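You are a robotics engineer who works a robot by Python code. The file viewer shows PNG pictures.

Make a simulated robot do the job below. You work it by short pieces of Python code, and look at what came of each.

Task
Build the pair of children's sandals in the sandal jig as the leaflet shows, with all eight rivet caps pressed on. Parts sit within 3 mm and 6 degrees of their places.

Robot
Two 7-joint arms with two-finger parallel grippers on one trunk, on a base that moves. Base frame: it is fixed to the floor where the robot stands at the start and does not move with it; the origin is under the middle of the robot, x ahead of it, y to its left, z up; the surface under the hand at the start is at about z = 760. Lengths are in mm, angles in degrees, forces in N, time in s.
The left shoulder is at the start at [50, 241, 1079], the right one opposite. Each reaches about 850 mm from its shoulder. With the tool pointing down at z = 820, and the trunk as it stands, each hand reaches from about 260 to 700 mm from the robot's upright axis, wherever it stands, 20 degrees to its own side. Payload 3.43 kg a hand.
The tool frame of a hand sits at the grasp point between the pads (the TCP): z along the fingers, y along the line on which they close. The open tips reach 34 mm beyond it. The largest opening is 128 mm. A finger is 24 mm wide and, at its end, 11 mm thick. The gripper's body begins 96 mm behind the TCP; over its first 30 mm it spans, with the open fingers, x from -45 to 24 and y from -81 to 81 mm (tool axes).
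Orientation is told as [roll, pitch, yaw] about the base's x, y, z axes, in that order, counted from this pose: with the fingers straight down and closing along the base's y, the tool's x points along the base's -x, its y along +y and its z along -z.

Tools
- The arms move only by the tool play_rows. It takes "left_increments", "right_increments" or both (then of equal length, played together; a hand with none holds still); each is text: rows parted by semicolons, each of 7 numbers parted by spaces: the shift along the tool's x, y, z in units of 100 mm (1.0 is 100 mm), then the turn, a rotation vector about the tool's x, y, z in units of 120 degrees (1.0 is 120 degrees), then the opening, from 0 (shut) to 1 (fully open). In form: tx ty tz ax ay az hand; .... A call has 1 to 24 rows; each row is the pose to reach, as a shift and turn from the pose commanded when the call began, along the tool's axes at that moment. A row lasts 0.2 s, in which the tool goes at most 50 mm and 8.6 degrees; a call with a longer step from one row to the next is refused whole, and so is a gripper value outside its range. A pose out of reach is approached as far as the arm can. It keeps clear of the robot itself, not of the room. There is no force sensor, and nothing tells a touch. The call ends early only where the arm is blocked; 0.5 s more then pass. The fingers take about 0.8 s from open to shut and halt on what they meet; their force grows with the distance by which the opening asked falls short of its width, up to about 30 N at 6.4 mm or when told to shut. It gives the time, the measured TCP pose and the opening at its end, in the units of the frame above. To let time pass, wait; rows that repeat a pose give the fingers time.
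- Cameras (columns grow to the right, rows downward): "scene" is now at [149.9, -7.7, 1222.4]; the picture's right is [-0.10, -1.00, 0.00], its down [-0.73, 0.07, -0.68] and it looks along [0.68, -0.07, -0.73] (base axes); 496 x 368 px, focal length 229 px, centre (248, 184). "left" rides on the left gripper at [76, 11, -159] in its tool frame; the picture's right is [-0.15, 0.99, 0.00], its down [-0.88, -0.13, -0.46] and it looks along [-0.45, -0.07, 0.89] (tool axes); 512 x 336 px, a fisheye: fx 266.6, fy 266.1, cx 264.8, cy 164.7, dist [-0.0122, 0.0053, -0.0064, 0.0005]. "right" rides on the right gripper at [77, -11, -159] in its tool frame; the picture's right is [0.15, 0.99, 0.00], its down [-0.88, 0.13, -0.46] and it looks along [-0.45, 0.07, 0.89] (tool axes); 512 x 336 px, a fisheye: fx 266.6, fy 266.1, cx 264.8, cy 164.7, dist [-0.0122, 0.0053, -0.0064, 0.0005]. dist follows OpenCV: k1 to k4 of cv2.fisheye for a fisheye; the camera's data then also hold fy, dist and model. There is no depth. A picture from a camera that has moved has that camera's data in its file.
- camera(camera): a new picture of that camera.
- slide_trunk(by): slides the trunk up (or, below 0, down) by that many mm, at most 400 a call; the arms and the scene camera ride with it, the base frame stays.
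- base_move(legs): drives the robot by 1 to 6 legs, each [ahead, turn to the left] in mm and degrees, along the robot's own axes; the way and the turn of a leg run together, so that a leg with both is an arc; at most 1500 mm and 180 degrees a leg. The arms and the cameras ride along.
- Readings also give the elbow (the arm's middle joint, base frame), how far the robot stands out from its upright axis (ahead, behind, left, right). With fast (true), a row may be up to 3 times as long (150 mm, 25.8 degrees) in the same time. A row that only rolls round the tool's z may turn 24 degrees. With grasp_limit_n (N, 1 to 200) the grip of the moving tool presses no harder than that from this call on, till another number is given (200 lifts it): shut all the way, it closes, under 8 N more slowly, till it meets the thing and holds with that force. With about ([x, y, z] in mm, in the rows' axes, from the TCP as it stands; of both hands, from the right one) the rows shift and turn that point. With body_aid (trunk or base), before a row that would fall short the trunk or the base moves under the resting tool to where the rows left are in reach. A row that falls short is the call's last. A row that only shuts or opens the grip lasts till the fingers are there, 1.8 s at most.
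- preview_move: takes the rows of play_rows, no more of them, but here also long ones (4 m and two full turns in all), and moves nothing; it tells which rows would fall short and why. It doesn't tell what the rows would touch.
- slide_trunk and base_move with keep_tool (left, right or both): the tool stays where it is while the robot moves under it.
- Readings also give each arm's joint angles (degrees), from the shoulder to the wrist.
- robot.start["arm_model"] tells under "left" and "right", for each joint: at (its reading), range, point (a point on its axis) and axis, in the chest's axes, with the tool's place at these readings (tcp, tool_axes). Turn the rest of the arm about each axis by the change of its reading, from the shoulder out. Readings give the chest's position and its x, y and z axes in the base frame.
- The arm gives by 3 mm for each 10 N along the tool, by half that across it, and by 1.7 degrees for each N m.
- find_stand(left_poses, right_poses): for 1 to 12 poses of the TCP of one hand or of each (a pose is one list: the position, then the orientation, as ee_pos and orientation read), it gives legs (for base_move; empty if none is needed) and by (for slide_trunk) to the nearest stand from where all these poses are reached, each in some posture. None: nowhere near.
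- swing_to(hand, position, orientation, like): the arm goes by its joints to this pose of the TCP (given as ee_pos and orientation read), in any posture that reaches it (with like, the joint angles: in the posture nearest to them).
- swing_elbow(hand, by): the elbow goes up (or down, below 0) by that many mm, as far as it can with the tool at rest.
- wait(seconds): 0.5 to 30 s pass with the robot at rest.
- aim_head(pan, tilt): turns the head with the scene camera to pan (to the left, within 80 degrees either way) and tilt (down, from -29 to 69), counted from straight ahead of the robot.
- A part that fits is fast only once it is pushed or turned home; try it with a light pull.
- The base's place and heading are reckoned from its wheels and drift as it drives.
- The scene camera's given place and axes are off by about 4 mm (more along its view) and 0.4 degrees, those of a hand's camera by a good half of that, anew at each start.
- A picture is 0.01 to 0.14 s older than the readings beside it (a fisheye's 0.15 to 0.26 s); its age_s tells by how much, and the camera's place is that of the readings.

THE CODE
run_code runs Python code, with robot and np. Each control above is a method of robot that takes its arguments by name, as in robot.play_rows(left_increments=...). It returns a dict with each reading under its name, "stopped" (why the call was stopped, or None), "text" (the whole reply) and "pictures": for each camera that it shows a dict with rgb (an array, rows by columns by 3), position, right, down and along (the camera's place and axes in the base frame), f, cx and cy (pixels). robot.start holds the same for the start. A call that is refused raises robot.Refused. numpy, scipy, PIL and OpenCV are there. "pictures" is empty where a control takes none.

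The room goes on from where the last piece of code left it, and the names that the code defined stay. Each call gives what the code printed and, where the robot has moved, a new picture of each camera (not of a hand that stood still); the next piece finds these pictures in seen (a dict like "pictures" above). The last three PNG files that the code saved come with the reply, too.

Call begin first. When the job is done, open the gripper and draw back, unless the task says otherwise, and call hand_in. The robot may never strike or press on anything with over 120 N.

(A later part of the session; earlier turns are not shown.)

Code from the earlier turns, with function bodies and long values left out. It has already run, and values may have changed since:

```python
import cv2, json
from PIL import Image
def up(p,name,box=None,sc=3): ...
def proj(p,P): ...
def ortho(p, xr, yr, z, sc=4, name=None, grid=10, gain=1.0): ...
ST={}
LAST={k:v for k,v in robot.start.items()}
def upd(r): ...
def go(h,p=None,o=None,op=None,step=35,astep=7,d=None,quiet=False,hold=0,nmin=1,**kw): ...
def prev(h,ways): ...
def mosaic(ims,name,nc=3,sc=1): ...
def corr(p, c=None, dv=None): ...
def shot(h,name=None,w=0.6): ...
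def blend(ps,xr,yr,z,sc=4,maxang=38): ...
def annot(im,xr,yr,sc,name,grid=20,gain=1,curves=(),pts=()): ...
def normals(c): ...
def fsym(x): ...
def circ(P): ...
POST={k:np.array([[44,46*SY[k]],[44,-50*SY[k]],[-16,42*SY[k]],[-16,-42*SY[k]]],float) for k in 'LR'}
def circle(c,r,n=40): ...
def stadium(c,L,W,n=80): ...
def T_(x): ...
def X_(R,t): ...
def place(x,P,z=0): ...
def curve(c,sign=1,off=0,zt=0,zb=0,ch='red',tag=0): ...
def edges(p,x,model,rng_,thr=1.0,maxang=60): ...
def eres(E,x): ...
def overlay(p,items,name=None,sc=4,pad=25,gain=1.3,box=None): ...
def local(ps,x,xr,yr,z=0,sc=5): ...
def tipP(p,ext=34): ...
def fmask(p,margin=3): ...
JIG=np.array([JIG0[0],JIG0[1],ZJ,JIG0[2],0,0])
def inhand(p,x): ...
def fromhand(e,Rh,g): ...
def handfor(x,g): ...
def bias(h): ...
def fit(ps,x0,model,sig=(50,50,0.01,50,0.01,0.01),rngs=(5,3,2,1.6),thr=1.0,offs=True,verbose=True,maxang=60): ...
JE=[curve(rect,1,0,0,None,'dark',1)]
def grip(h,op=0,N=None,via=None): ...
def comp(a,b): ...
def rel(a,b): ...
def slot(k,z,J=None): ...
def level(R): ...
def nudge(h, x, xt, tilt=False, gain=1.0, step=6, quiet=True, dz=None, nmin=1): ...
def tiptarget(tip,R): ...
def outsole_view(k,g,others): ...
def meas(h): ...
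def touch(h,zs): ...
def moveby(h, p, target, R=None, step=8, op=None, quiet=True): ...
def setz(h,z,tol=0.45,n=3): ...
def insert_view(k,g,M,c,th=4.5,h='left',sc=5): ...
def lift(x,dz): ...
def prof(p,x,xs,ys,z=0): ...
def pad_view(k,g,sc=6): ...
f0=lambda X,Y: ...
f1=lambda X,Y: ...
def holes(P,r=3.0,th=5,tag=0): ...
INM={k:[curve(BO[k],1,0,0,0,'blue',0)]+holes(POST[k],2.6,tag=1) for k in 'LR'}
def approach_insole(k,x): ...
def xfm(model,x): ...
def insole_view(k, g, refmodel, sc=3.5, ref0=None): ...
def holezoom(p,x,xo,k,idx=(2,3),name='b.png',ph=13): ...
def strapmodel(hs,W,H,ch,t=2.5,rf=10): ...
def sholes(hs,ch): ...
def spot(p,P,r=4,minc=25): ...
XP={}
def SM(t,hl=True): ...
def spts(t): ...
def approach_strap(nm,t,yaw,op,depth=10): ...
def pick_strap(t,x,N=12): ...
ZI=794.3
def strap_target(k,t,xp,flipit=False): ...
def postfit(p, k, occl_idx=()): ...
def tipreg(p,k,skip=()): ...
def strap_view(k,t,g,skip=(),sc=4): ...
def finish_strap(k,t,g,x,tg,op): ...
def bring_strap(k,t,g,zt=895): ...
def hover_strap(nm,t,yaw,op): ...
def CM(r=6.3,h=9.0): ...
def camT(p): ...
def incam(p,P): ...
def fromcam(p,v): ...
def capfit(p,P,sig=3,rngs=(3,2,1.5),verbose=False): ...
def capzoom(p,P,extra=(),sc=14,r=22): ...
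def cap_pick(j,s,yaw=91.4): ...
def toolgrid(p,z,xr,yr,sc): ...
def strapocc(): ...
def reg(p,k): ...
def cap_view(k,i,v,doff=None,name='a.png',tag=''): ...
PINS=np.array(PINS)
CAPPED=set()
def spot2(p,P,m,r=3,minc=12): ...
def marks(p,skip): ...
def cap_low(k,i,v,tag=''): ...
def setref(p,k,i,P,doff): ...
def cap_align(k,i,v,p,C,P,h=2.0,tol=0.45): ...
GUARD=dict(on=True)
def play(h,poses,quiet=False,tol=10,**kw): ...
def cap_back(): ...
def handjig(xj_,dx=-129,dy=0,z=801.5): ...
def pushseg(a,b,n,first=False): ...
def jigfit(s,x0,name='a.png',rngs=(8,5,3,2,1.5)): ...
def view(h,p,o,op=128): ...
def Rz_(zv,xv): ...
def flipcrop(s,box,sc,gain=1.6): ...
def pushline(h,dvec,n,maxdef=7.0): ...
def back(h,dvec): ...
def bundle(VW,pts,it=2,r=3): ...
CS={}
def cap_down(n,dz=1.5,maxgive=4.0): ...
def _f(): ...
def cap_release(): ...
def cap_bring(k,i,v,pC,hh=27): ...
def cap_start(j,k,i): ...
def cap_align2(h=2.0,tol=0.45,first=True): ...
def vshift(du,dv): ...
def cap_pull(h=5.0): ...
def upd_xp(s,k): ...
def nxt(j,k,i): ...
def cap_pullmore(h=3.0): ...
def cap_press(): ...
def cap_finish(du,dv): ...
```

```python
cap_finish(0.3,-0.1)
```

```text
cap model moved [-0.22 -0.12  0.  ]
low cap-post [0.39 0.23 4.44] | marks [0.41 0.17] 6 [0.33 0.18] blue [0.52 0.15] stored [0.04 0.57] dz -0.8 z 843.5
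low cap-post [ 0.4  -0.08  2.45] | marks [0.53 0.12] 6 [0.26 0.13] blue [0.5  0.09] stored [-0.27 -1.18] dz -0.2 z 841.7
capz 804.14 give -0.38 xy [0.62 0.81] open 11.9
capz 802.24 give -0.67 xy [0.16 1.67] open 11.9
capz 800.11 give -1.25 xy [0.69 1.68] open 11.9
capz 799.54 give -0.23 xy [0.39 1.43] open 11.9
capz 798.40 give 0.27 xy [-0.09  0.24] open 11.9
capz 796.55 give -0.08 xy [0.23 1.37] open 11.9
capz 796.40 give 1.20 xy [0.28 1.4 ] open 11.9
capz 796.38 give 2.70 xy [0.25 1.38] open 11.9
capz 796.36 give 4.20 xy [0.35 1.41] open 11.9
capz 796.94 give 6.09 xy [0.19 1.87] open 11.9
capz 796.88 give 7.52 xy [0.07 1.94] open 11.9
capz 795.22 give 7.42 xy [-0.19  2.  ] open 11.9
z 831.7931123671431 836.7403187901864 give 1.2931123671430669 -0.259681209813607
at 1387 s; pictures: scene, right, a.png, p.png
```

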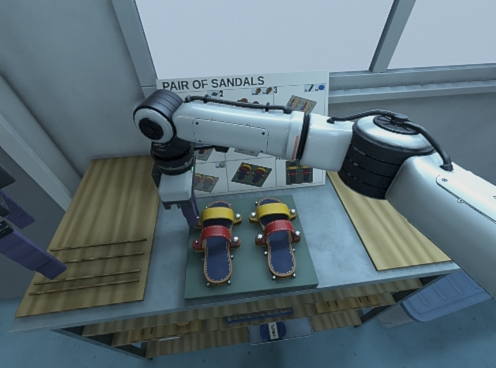

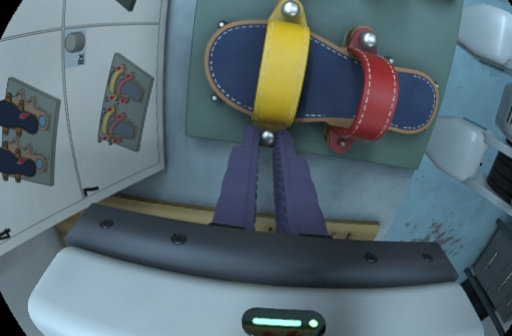

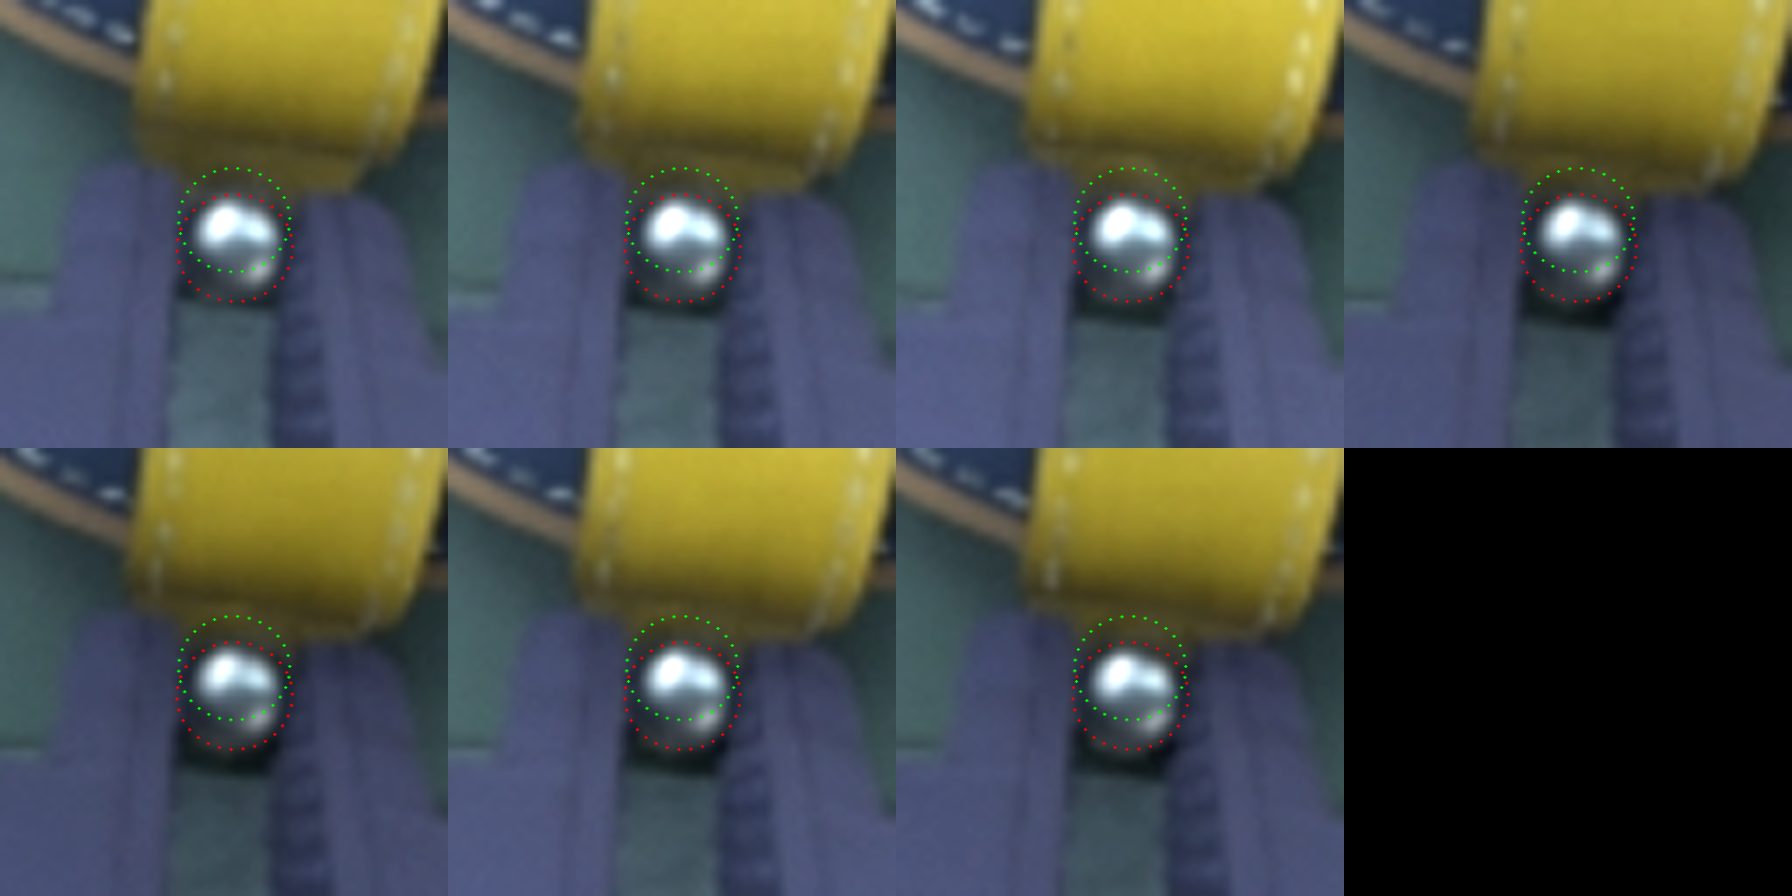

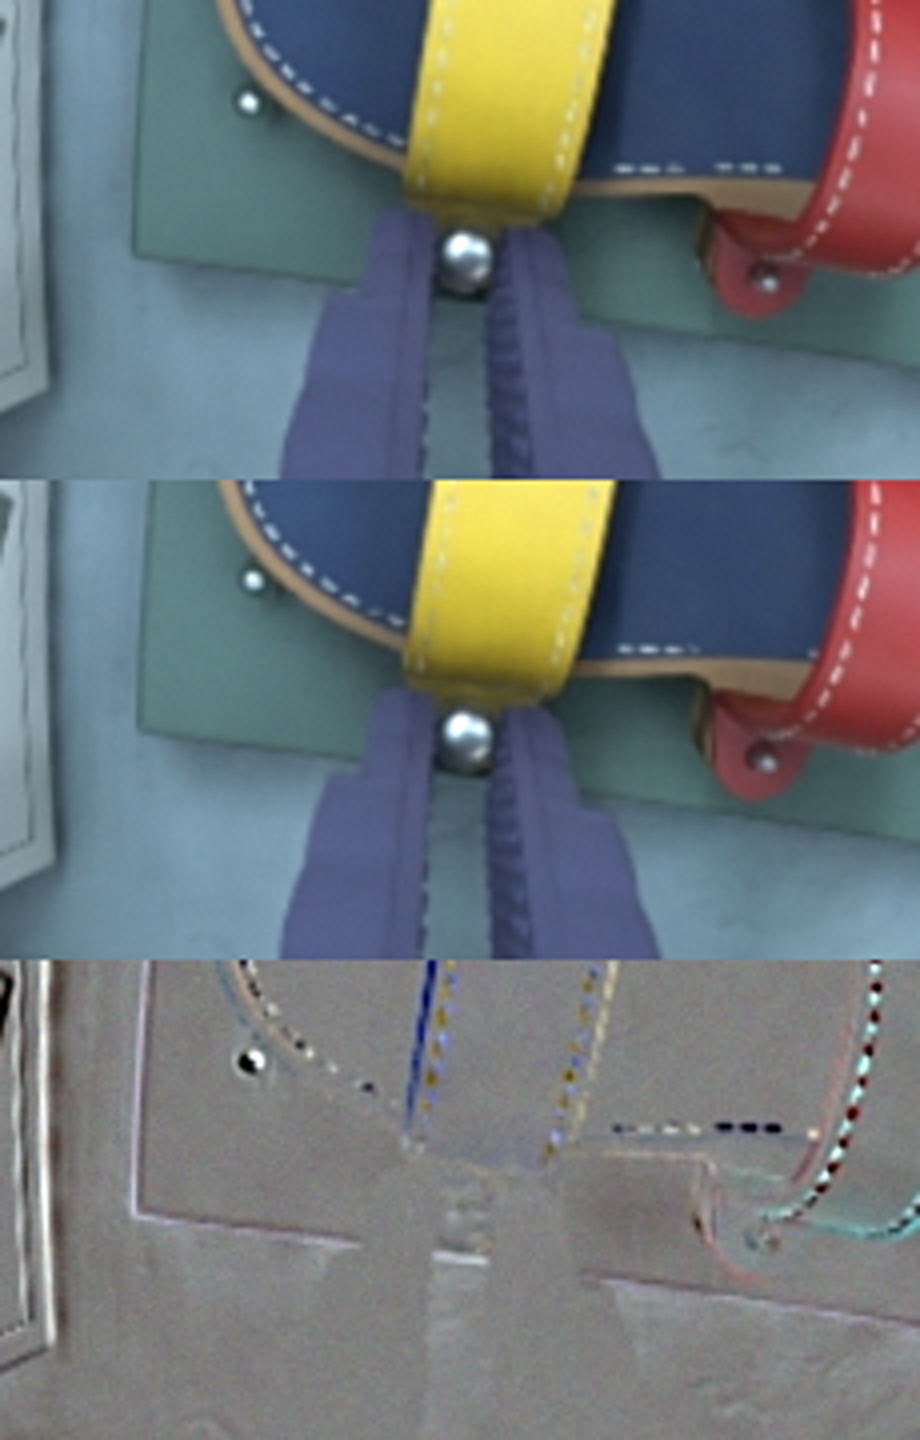

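```python
nxt(7,'L',2)
```

```text
down z 831.423390276763 give 2.9233902767630298
right opening 22.3
cap at [534.97  90.71 796.5 ] post [532.82  91.01 796.5 ]
right opening 99.9
z 805.8931123671432
open [ 6.86  0.18 36.27]
open [ 4.21  0.18 35.87]
right opening 11.8
opening 11.8 z at grip 805.4831300088355
spot [-0.04  0.38  0.  ] strength 58
high cap-post [-0.36 -0.53 33.14] cap-stored [ 0.12 -1.48 33.26] n 102 dz -0.6 ee [473.08  90.91 872.08] open 11.8
marks [0, 1, 4, 5, 8, 9]
at 1416 s; pictures: scene, right, b.png, a.png
```

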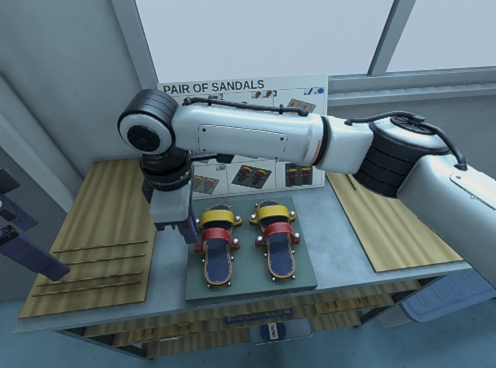

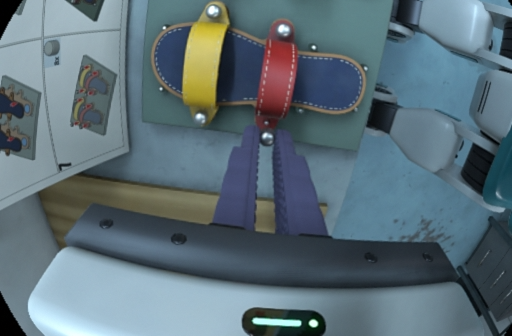

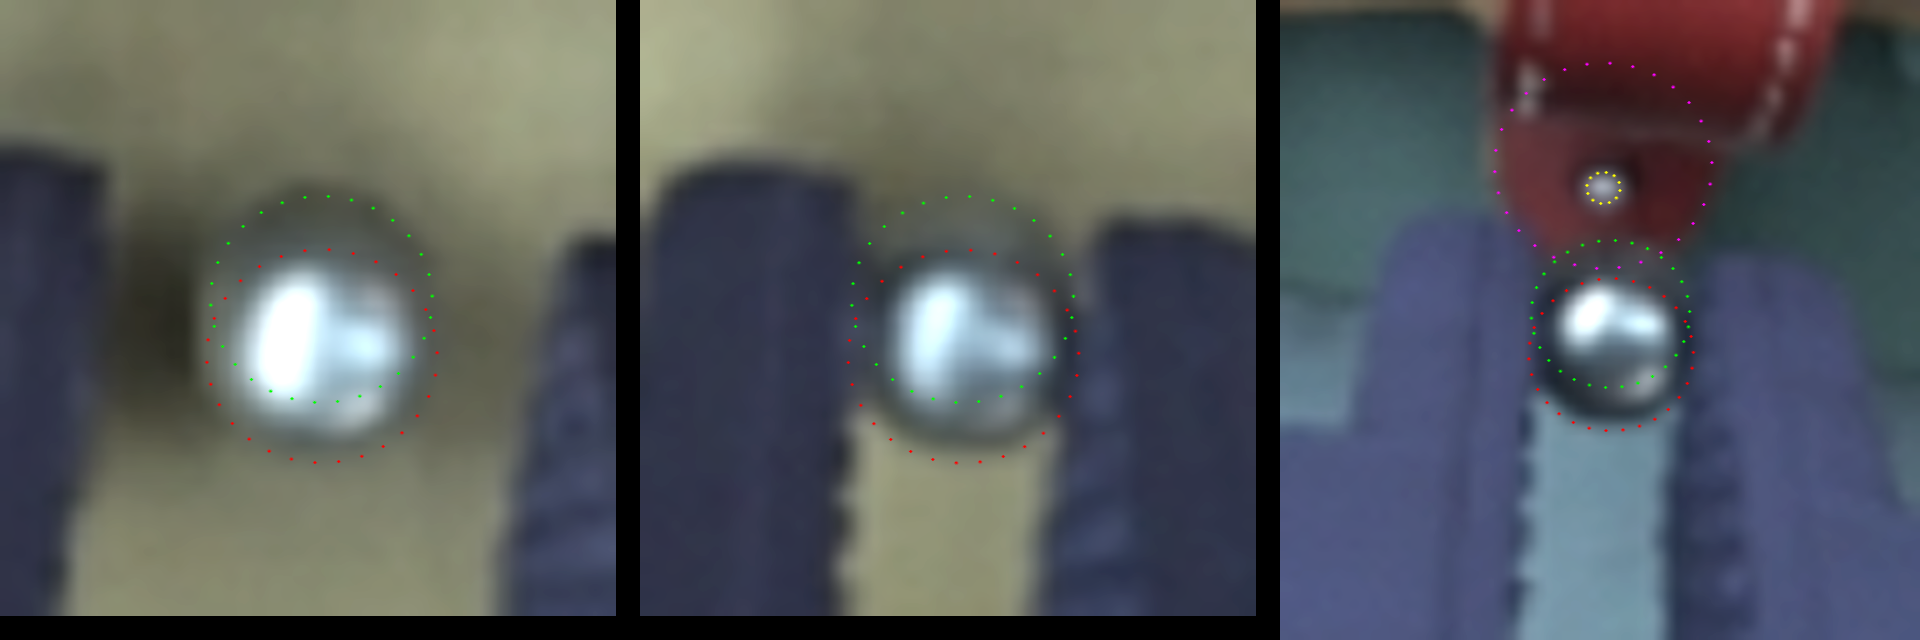

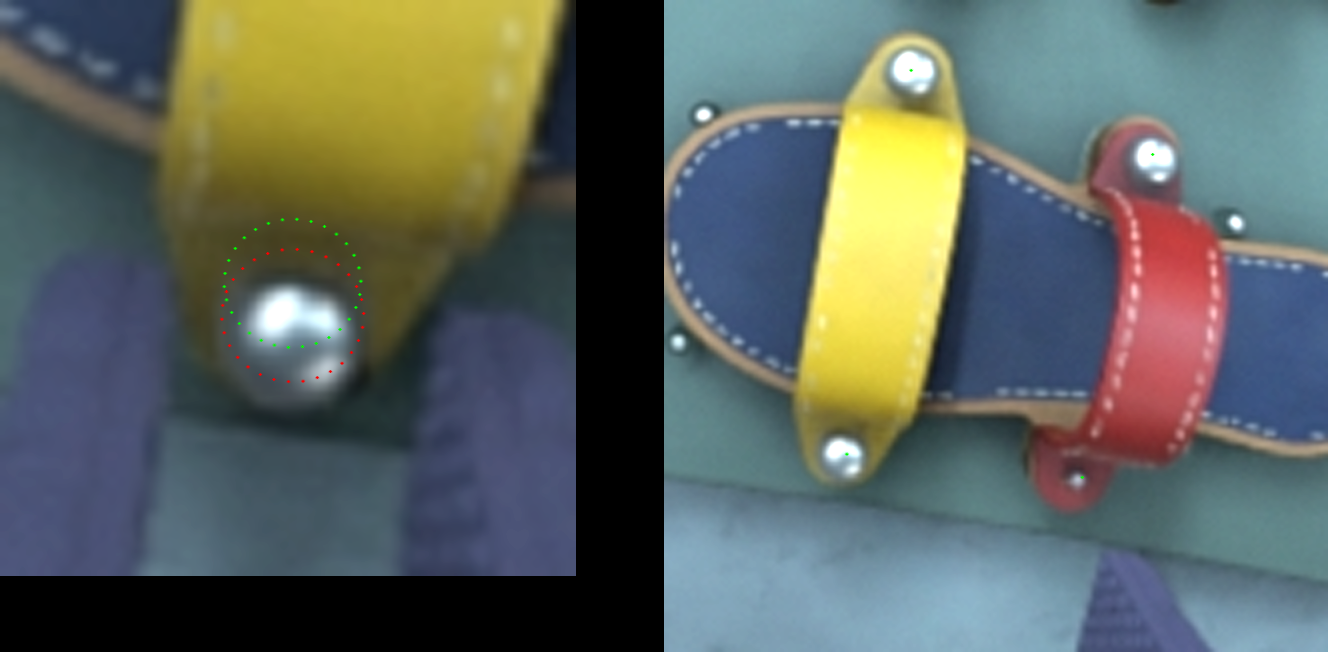

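```python
cap_finish(0.3,-0.7)
```

```text
cap model moved [-0.13 -0.62  0.  ]
low cap-post [-0.19 -0.06  4.81] | marks [-0.33 -0.21] 6 [0.3  0.07] blue [-0.41 -0.21] stored [0.77 0.79] dz 0.1 z 843.7
low cap-post [-0.27  0.96  2.08] | marks [-0.37  0.79] 6 [0.46 0.23] blue [-0.32  0.7 ] stored [0.22 2.09] dz 0.2 z 840.9
low cap-post [-0.29 -0.07  2.3 ] | marks [-0.23 -0.31] 6 [0.26 0.19] blue [-0.22 -0.36] stored [-0.61  1.39] dz 0.4 z 841.1
capz 803.77 give 0.47 xy [ 0.3  -0.62] open 11.8
capz 801.95 give 0.02 xy [ 1.52 -0.93] open 11.8
capz 800.12 give -0.39 xy [ 1.71 -0.35] open 11.8
capz 798.92 give -0.03 xy [ 0.25 -0.66] open 11.8
capz 797.47 give 0.12 xy [ 0.4  -0.84] open 11.8
capz 797.50 give 1.55 xy [ 0.35 -0.74] open 11.8
capz 797.49 give 3.05 xy [ 0.37 -0.76] open 11.8
capz 797.52 give 4.60 xy [ 0.38 -0.7 ] open 11.8
capz 797.70 give 6.19 xy [0.58 0.2 ] open 11.8
capz 797.40 give 7.39 xy [0.67 0.29] open 11.8
capz 794.95 give 6.37 xy [ 1.09 -0.12] open 11.6
z 831.6100407303738 836.0874358487499 give 1.6100407303738393 -0.4125641512500806
at 1433 s; pictures: scene, right, a.png, p.png
```

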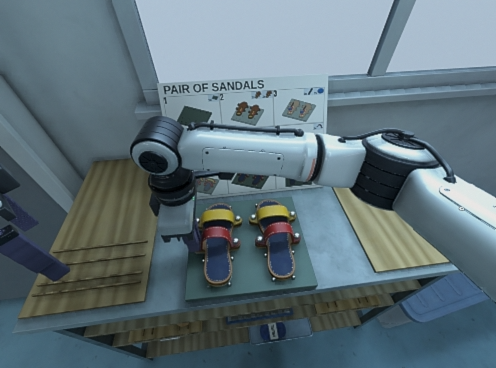

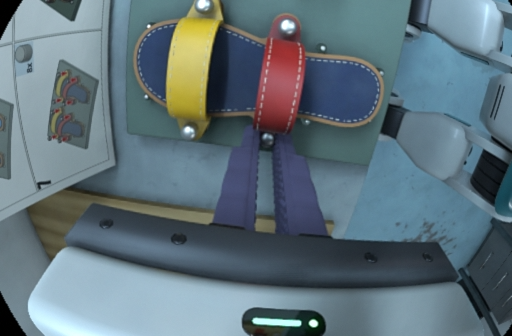

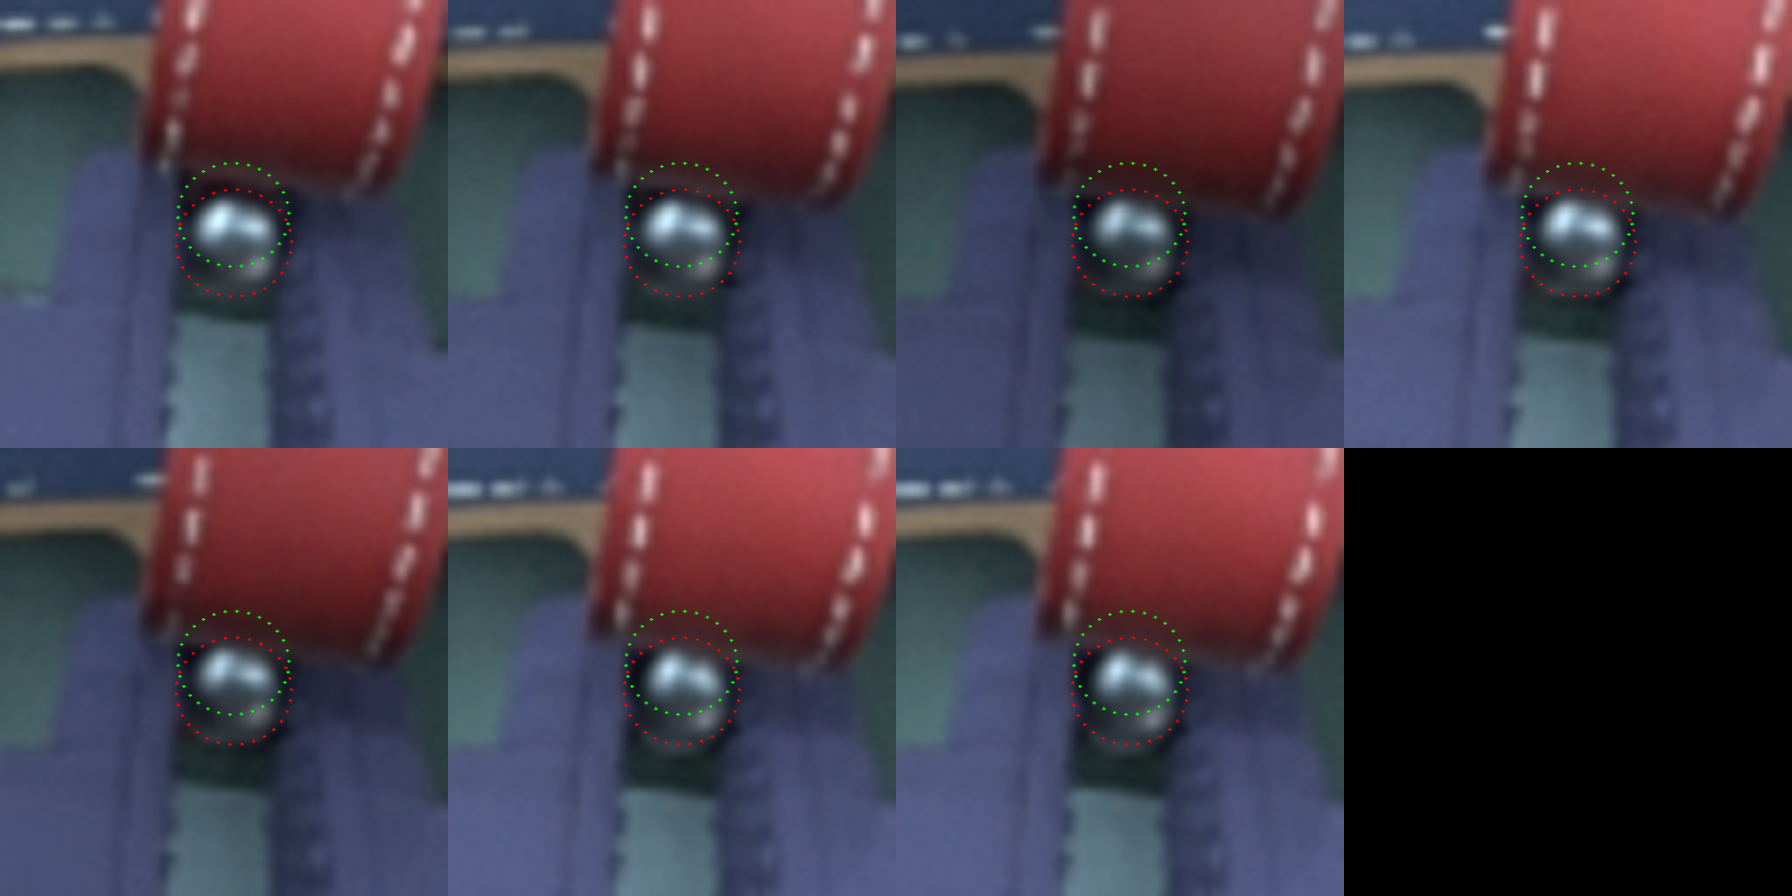

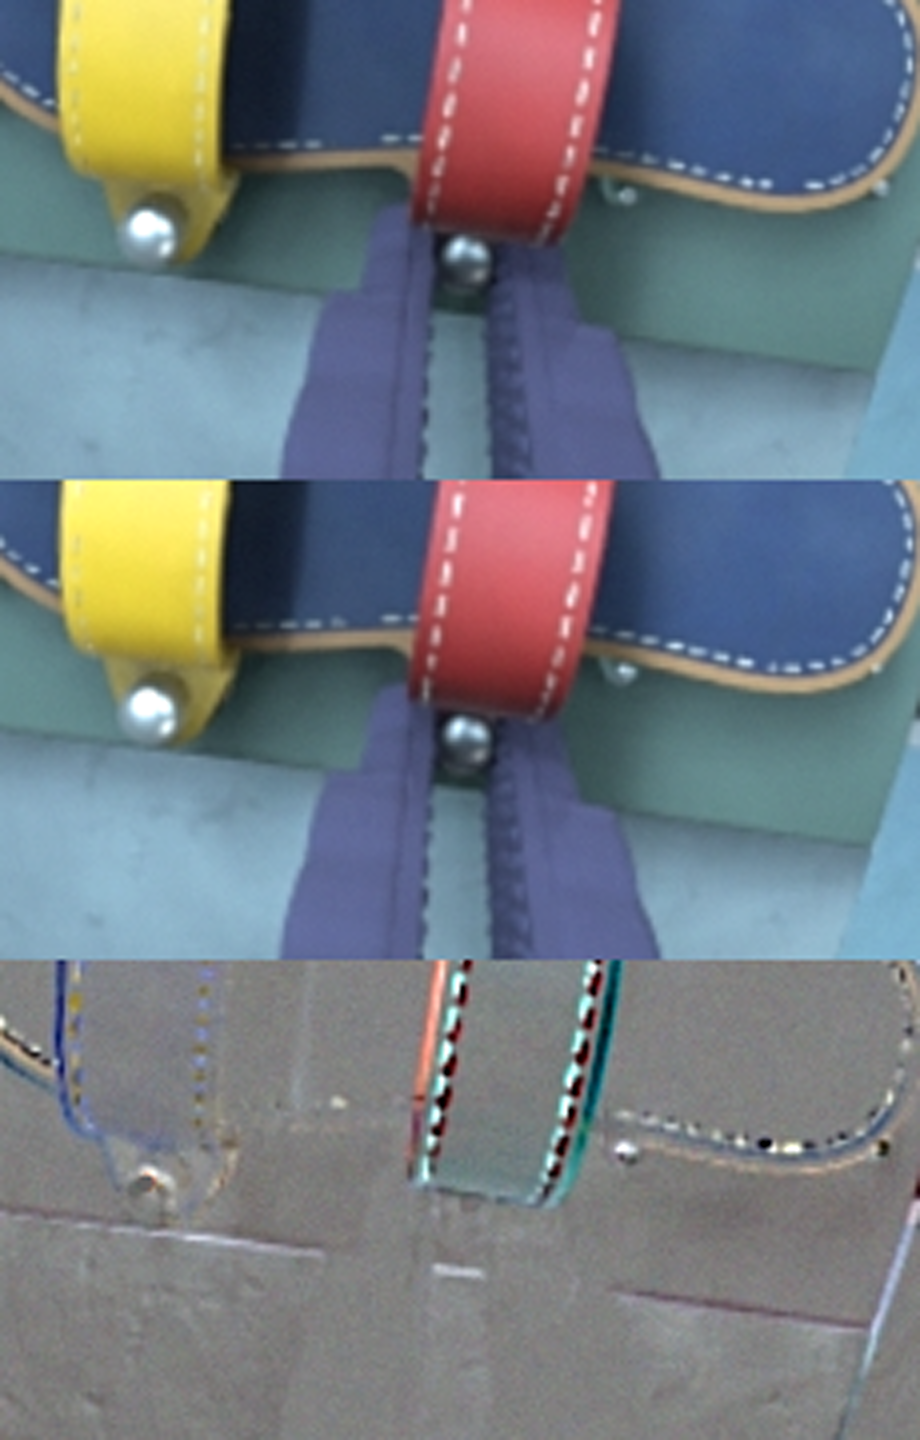

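```python
s_=cap_release(); print(CAPPED)
VW=[]
for x_,y_ in ((470,140),(525,140),(530,80),(470,80),(470,10),(530,10),(530,-60),(470,-60),(470,-130),(530,-130)):
    view('right',[x_,y_,903],[0,0,91])
xj=fit(VW,JIG,JE,sig=(20,20,.01,10,.01,.01),rngs=(6,4,3,2,1.5),thr=2); print(JIG)
pts_={j_:PINS[j_] for j_ in range(12)}
BX2,BDV=bundle(VW,pts_)
def _f():
    VC=[corr(s,dv=BDV[a]) for a,s in enumerate(VW)]
    qs=[]
    for s in VC:
        oc=[]
        for Q in strapocc():
            q=proj(s,Q).astype(np.float32); oc.append(Q[cv2.convexHull(q,returnPoints=False)[:,0]])
        qs.append(dict(s,occl=oc))
    xj_=fit(VC,xj,JE,sig=(20,20,.01,10,.01,.01),rngs=(3,2,1.5),thr=2)
    for k in 'LR':
        xi=fit(qs,lift(XP[k],ZI-803+0.3),[INM[k][0]],sig=(5,5,2,2,1,1),rngs=(3,2,1.5),thr=3,maxang=45); print('insole',k,rel(xj_,xi))
    im=blend(VC,(360,620),(-170,130),796.8,sc=5,maxang=22)
    annot(im,(360,620),(-170,130),5,'a.png',grid=0,pts=[place(XP[k],POST[k][[i]])[0] for k in 'LR' for i in range(4)],gain=1.15)
    return VC
VC=_f()
```

```text
down z 831.8764261956807 give 3.876426195680665
right opening 21.8
cap at [473.6   91.15 796.5 ] post [472.53  88.9  796.5 ]
right opening 99.9
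{('L', 2), ('R', 0), ('L', 1), ('R', 3), ('L', 0), ('R', 2), ('L', 3), ('R', 1)}
pose [490.7  -21.5  778.6    0.69   0.     0.  ] offs [0.   0.52] n 584 med|e| 0.38 in 0.77
[490.37 -21.58 778.6    0.88   0.     0.  ]
obs 60 rms px 0.32
0 [579.4   73.74 786.97] moved [ 0.45  0.23 -0.73] n 5
1 [581.28  14.06 787.12] moved [ 0.52  0.02 -0.58] n 5
2 [582.14 -54.28 787.05] moved [ 0.44 -0.1  -0.65] n 5
3 [ 581.9  -114.11  787.27] moved [ 0.34 -0.4  -0.43] n 4
4 [442.35  76.28 788.67] moved [0.35 0.58 0.97] n 4
5 [442.69  14.51 786.96] moved [ 0.1   0.3  -0.74] n 6
6 [443.41 -58.53 787.63] moved [-0.13  0.12 -0.07] n 6
7 [ 444.92 -120.61  786.92] moved [ 0.47 -0.74 -0.78] n 5
8 [388.49  64.17 787.25] moved [-0.14  0.65 -0.45] n 5
9 [389.6   22.17 787.9 ] moved [0.32 0.33 0.2 ] n 5
10 [390.34 -67.67 787.3 ] moved [-0.16  0.22 -0.4 ] n 5
11 [ 390.73 -109.54  787.34] moved [-0.42  0.08 -0.36] n 5
pose [490.66 -21.63 778.59   0.73   0.     0.  ] offs [0.   0.47] n 601 med|e| 0.31 in 0.91
pose [489.72  46.28 793.67   0.33  -2.38   0.01] offs [0.35] n 635 med|e| 0.24 in 0.91
insole L [-0.07 67.91 15.07 -0.4  -2.39  0.01]
pose [490.89 -91.09 794.19  -0.12  -1.22   0.05] offs [0.35] n 481 med|e| 0.24 in 0.95
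insole R [ -0.65 -69.46  15.6   -0.85  -1.22   0.04]
at 1457 s; pictures: scene, right, a.png
```

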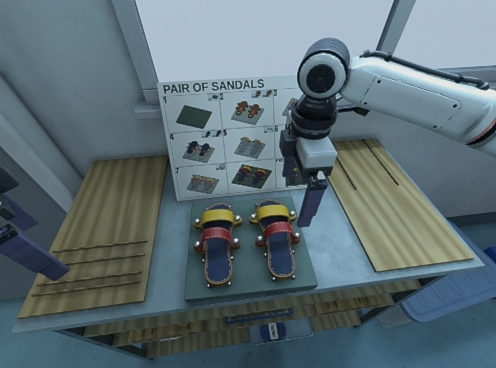

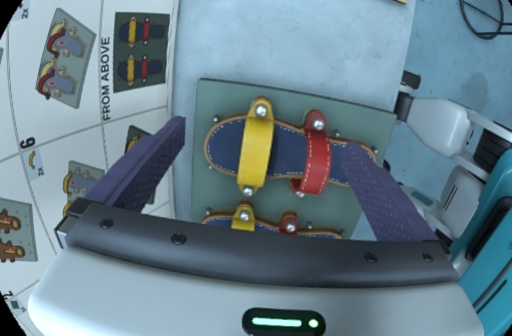

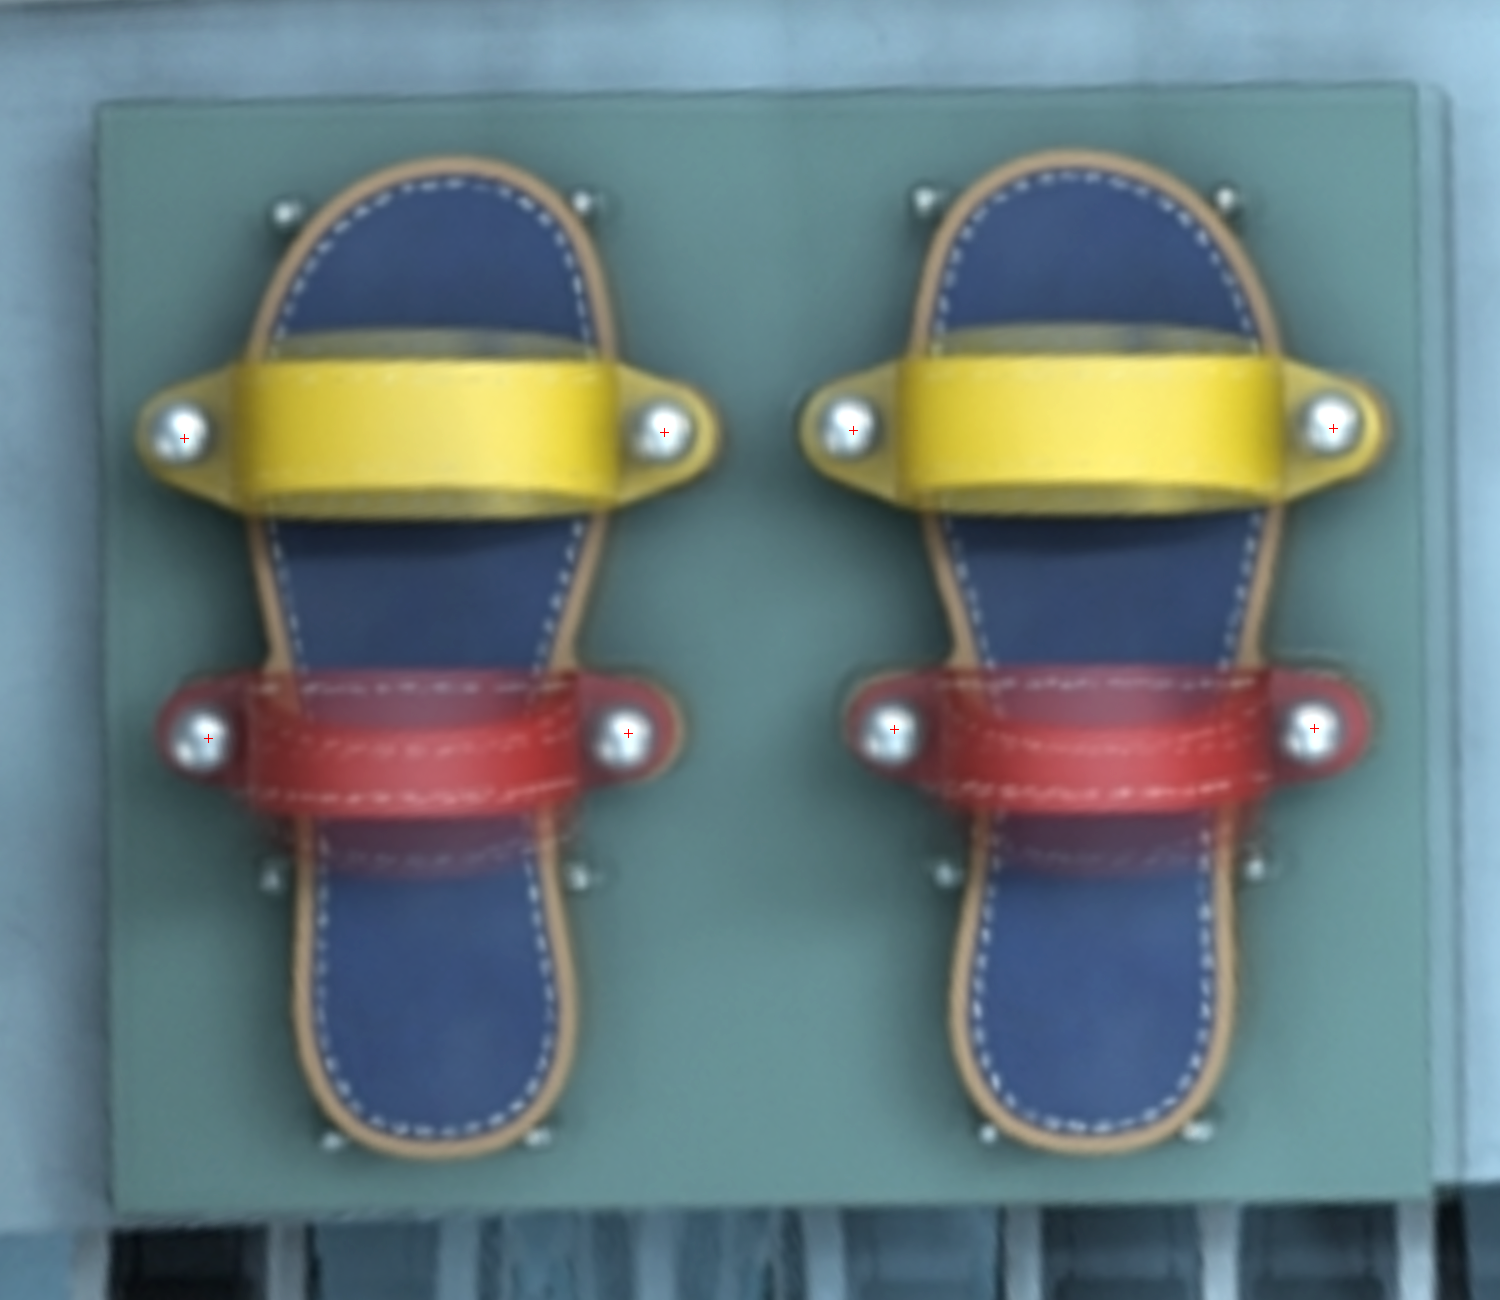

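```python
HT={}
def toppress(k,i):
    s=-1 if (k,i) in (('R',0),('R',2),('L',1),('L',3)) else 1
    Pp=place(XP[k],POST[k][[i]])[0]+[0.4,0,0]; q=Pp[:2]+[2.5,7.0*s]
    go('right',[*ST['right']['p'][:2],900],quiet=True)
    go('right',[*q,900],[0,0,90.5],op=0,quiet=True)
    sh=shot('right',w=0.5); d=q-sh['ee'][:2]; assert np.hypot(*d)<5
    go('right',[*(ST['right']['p'][:2]+0.8*d),847],step=12,quiet=True)
    out=[]
    for z in (843,839,836,833,830.5):
        go('right',[*ST['right']['p'][:2],z],step=1.5,quiet=True,tol=16); sh=shot('right',w=0.5); out.append(sh['ee'][2]-34)
    print(k,i,'tip z',np.array(out),'give %.1f'%(sh['ee'][2]-830.5),'xy',sh['ee'][:2]-q,'open',sh['open'])
    HT[(k,i)]=np.mean(out[1:])
    go('right',[*ST['right']['p'][:2],848],step=3,quiet=True,tol=16)
    go('right',[*ST['right']['p'][:2],900],step=20,quiet=True)
    return sh
sh_=toppress('R',0)
up(sh_,'a.png',box=(150,80,400,240),sc=4)
```

```text
R 0 tip z [808.43 808.12 808.11 808.03 807.96] give 11.5 xy [0.44 0.02] open 0.0
at 1469 s; pictures: scene, right, a.png
```

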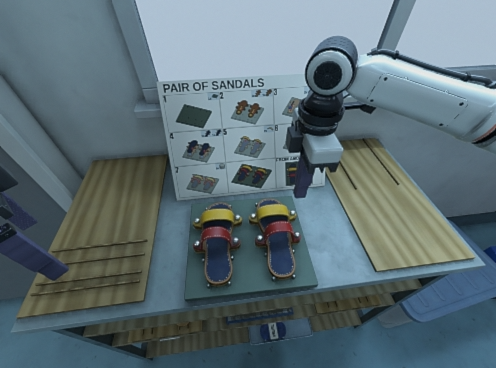

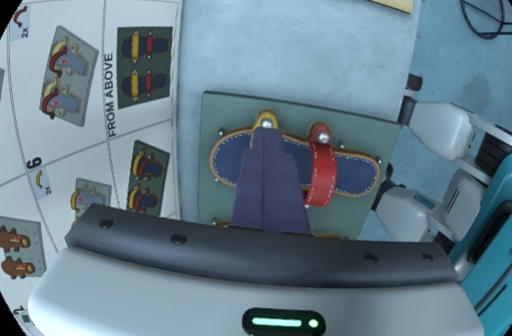

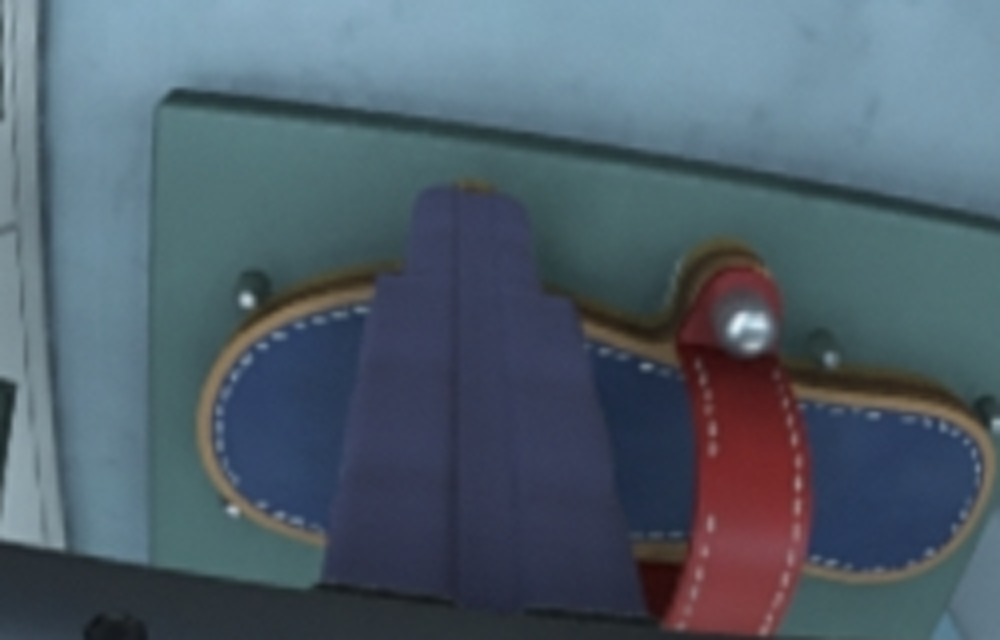

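```python
for ki_ in (('R',2),('R',3),('R',1),('L',1),('L',3),('L',2),('L',0)): toppress(*ki_)
print(HT)
```

```text
R 2 tip z [808.24 808.08 808.68 808.69 808.53] give 12.0 xy [ 0.67 -0.33] open 0.0
R 3 tip z [809.19 807.06 806.87 807.13 807.14] give 10.6 xy [0.59 0.37] open 0.0
R 1 tip z [808.38 808.1  808.1  808.34 808.34] give 11.8 xy [0.78 0.77] open 0.0
L 1 tip z [808.22 808.08 808.17 808.14 807.99] give 11.5 xy [-0.91  0.62] open 0.0
L 3 tip z [807.69 807.55 807.59 807.49 807.17] give 10.7 xy [-0.14  0.87] open 0.0
L 2 tip z [808.89 808.68 808.51 808.55 808.36] give 11.9 xy [ 0.98 -1.35] open 0.0
L 0 tip z [808.33 808.   807.79 807.72 807.91] give 11.4 xy [1.21 0.44] open 0.0
{('R', 0): np.float64(808.0543749944494), ('R', 2): np.float64(808.4958358974498), ('R', 3): np.float64(807.0521025655707), ('R', 1): np.float64(808.2231958898631), ('L', 1): np.float64(808.0947736804319), ('L', 3): np.float64(807.449286983375), ('L', 2): np.float64(808.5278156363564), ('L', 0): np.float64(807.8574868272956)}
at 1551 s; pictures: scene, right
```

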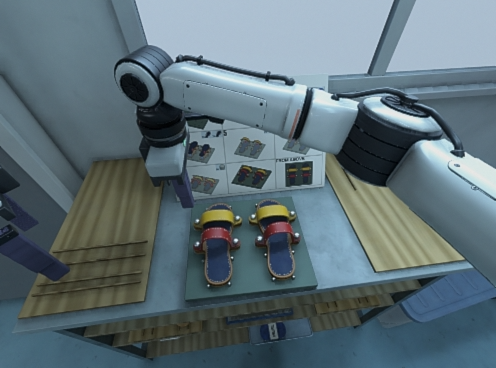

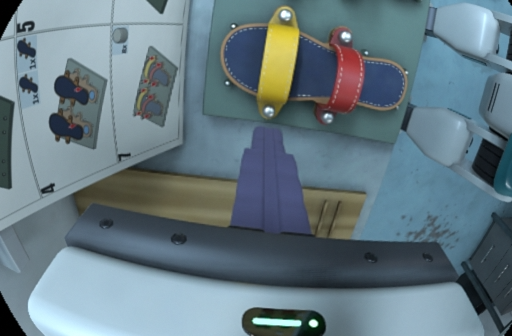

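```python
go('right',[480,-100,920],op=128,quiet=True)
go('right',[470,-200,920],[0,0,45],quiet=True)
r1=prev('right',[([480,-200,920],[0,-42,45]),([480,-215,850],[0,-42,45])])
r2=prev('left',[([480,200,930],[0,-42,-45]),([480,185,850],[0,-42,-45])])
lowv=[]
GUARD['on']=False
try:
    if 'every row' in r1['text']:
        go('right',[470,-245,920],[0,-42,45],quiet=True); go('right',[470,-245,850],step=20,quiet=True); lowv.append(shot('right'))
        go('right',[470,-245,930],step=25,quiet=True); go('right',[450,-300,950],[0,0,45],quiet=True)
    if 'every row' in r2['text']:
        go('left',[470,205,930],[0,-42,-45],quiet=True); go('left',[470,205,850],step=20,quiet=True); lowv.append(shot('left'))
        go('left',[470,205,930],step=25,quiet=True); go('left',[440,330,950],[0,0,-45],quiet=True)
finally: GUARD['on']=True
for n_,s in enumerate(lowv):
    q=proj(s,place(JIG,np.array([[117,134],[-117,134],[-117,-134],[117,-134]]))); lo=np.clip(q.min(0)-10,0,None).astype(int); hi=np.minimum(q.max(0)+25,[512,336]).astype(int)
    Image.fromarray(flipcrop(s,(lo[0],lo[1],hi[0],hi[1]),6,1.2)).save('ab'[n_]+'.png')
```

```text
every row is in reach
every row is in reach
at 1567 s; pictures: scene, right, left, a.png, b.png
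```

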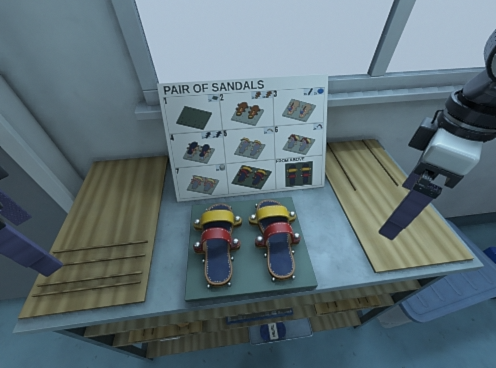

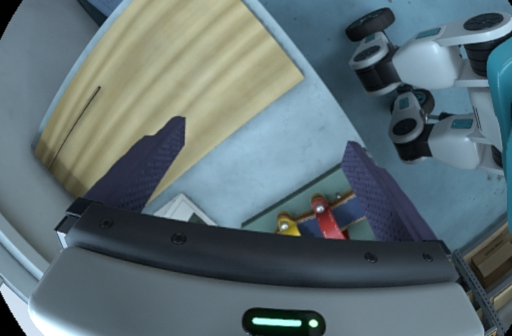

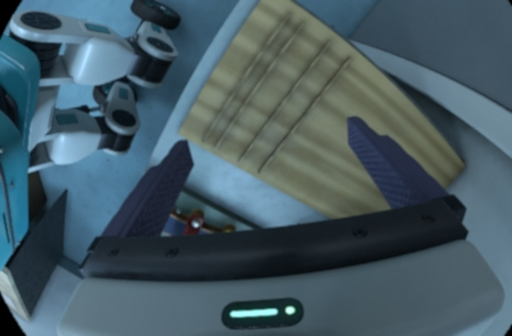

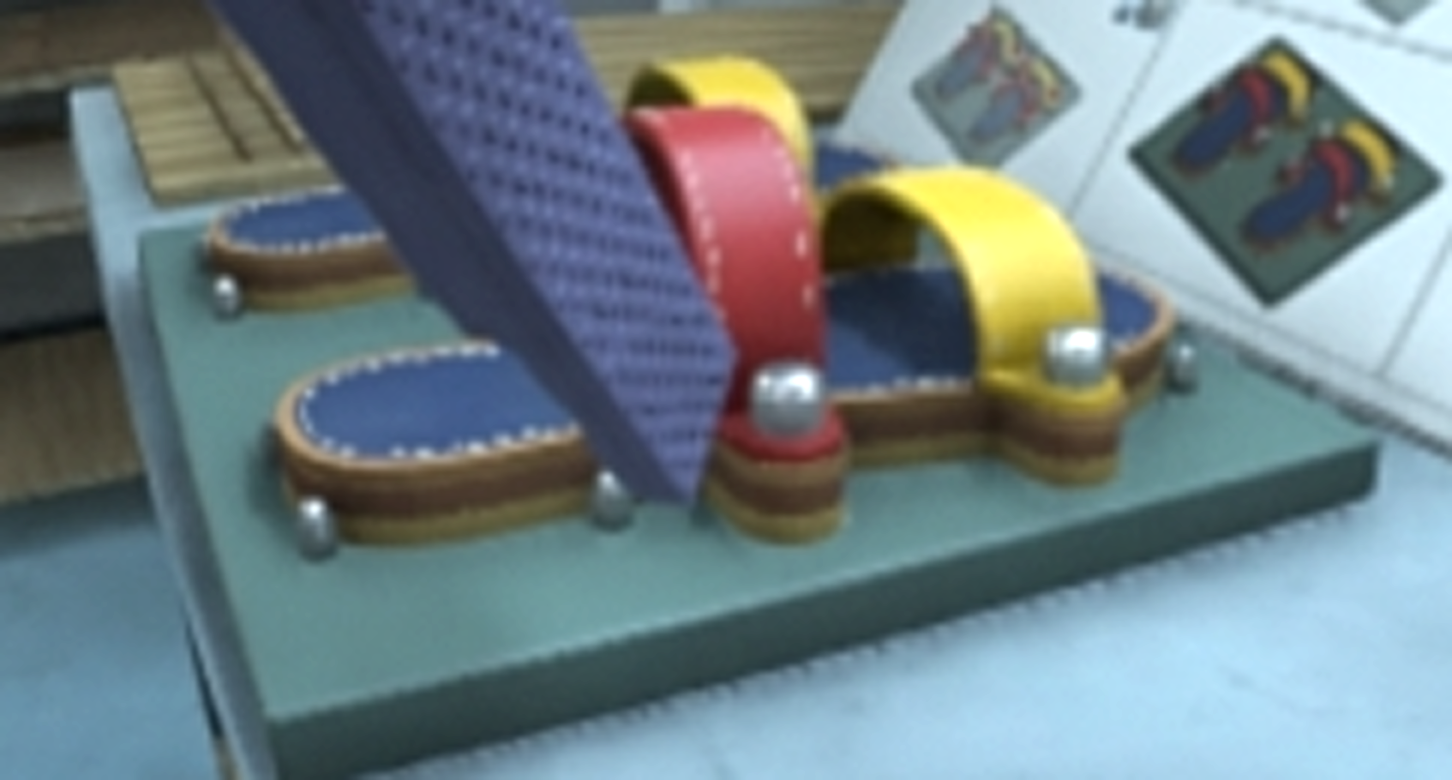

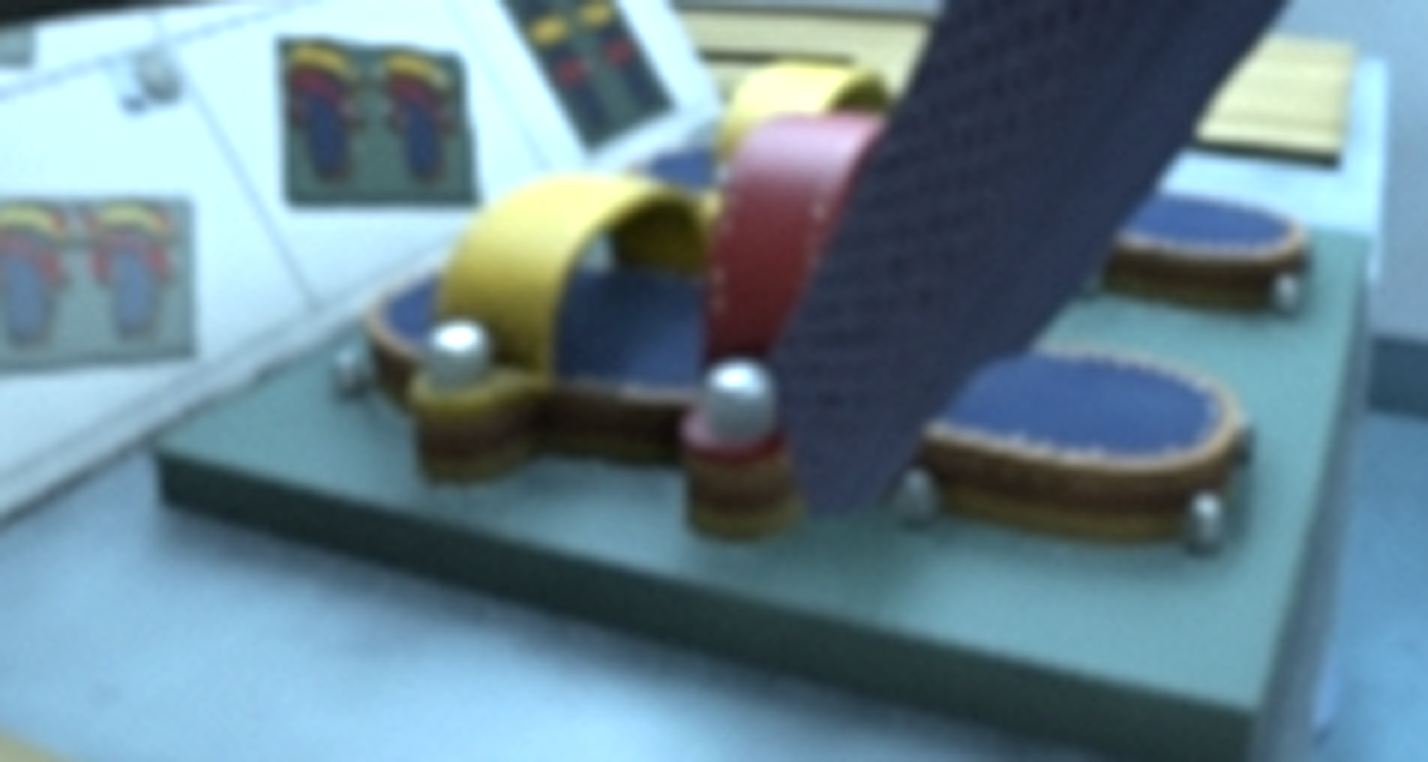

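```python
go('right',[400,-330,980],[0,0,45],op=128,quiet=True); go('left',[400,330,980],[0,0,-45],op=128,quiet=True)
upd(robot.wait(seconds=2)); sf=shot('scene')
s0_=robot.start['pictures']['scene']
XR,YR=(320,800),(-560,520)
mosaic([annot(ortho(s0_,XR,YR,770,sc=1.4),XR,YR,1.4,None,grid=100),annot(ortho(sf,XR,YR,770,sc=1.4),XR,YR,1.4,None,grid=100)],'a.png',nc=1)
print(LAST['left_opening'],LAST['right_opening'],LAST['left_ee_pos'],LAST['right_ee_pos'])
```

```text
127.5 127.8 [397.8, 331.2, 979.5] [400.4, -330.6, 979.6]
at 1571 s; pictures: scene, right, left, a.png
```

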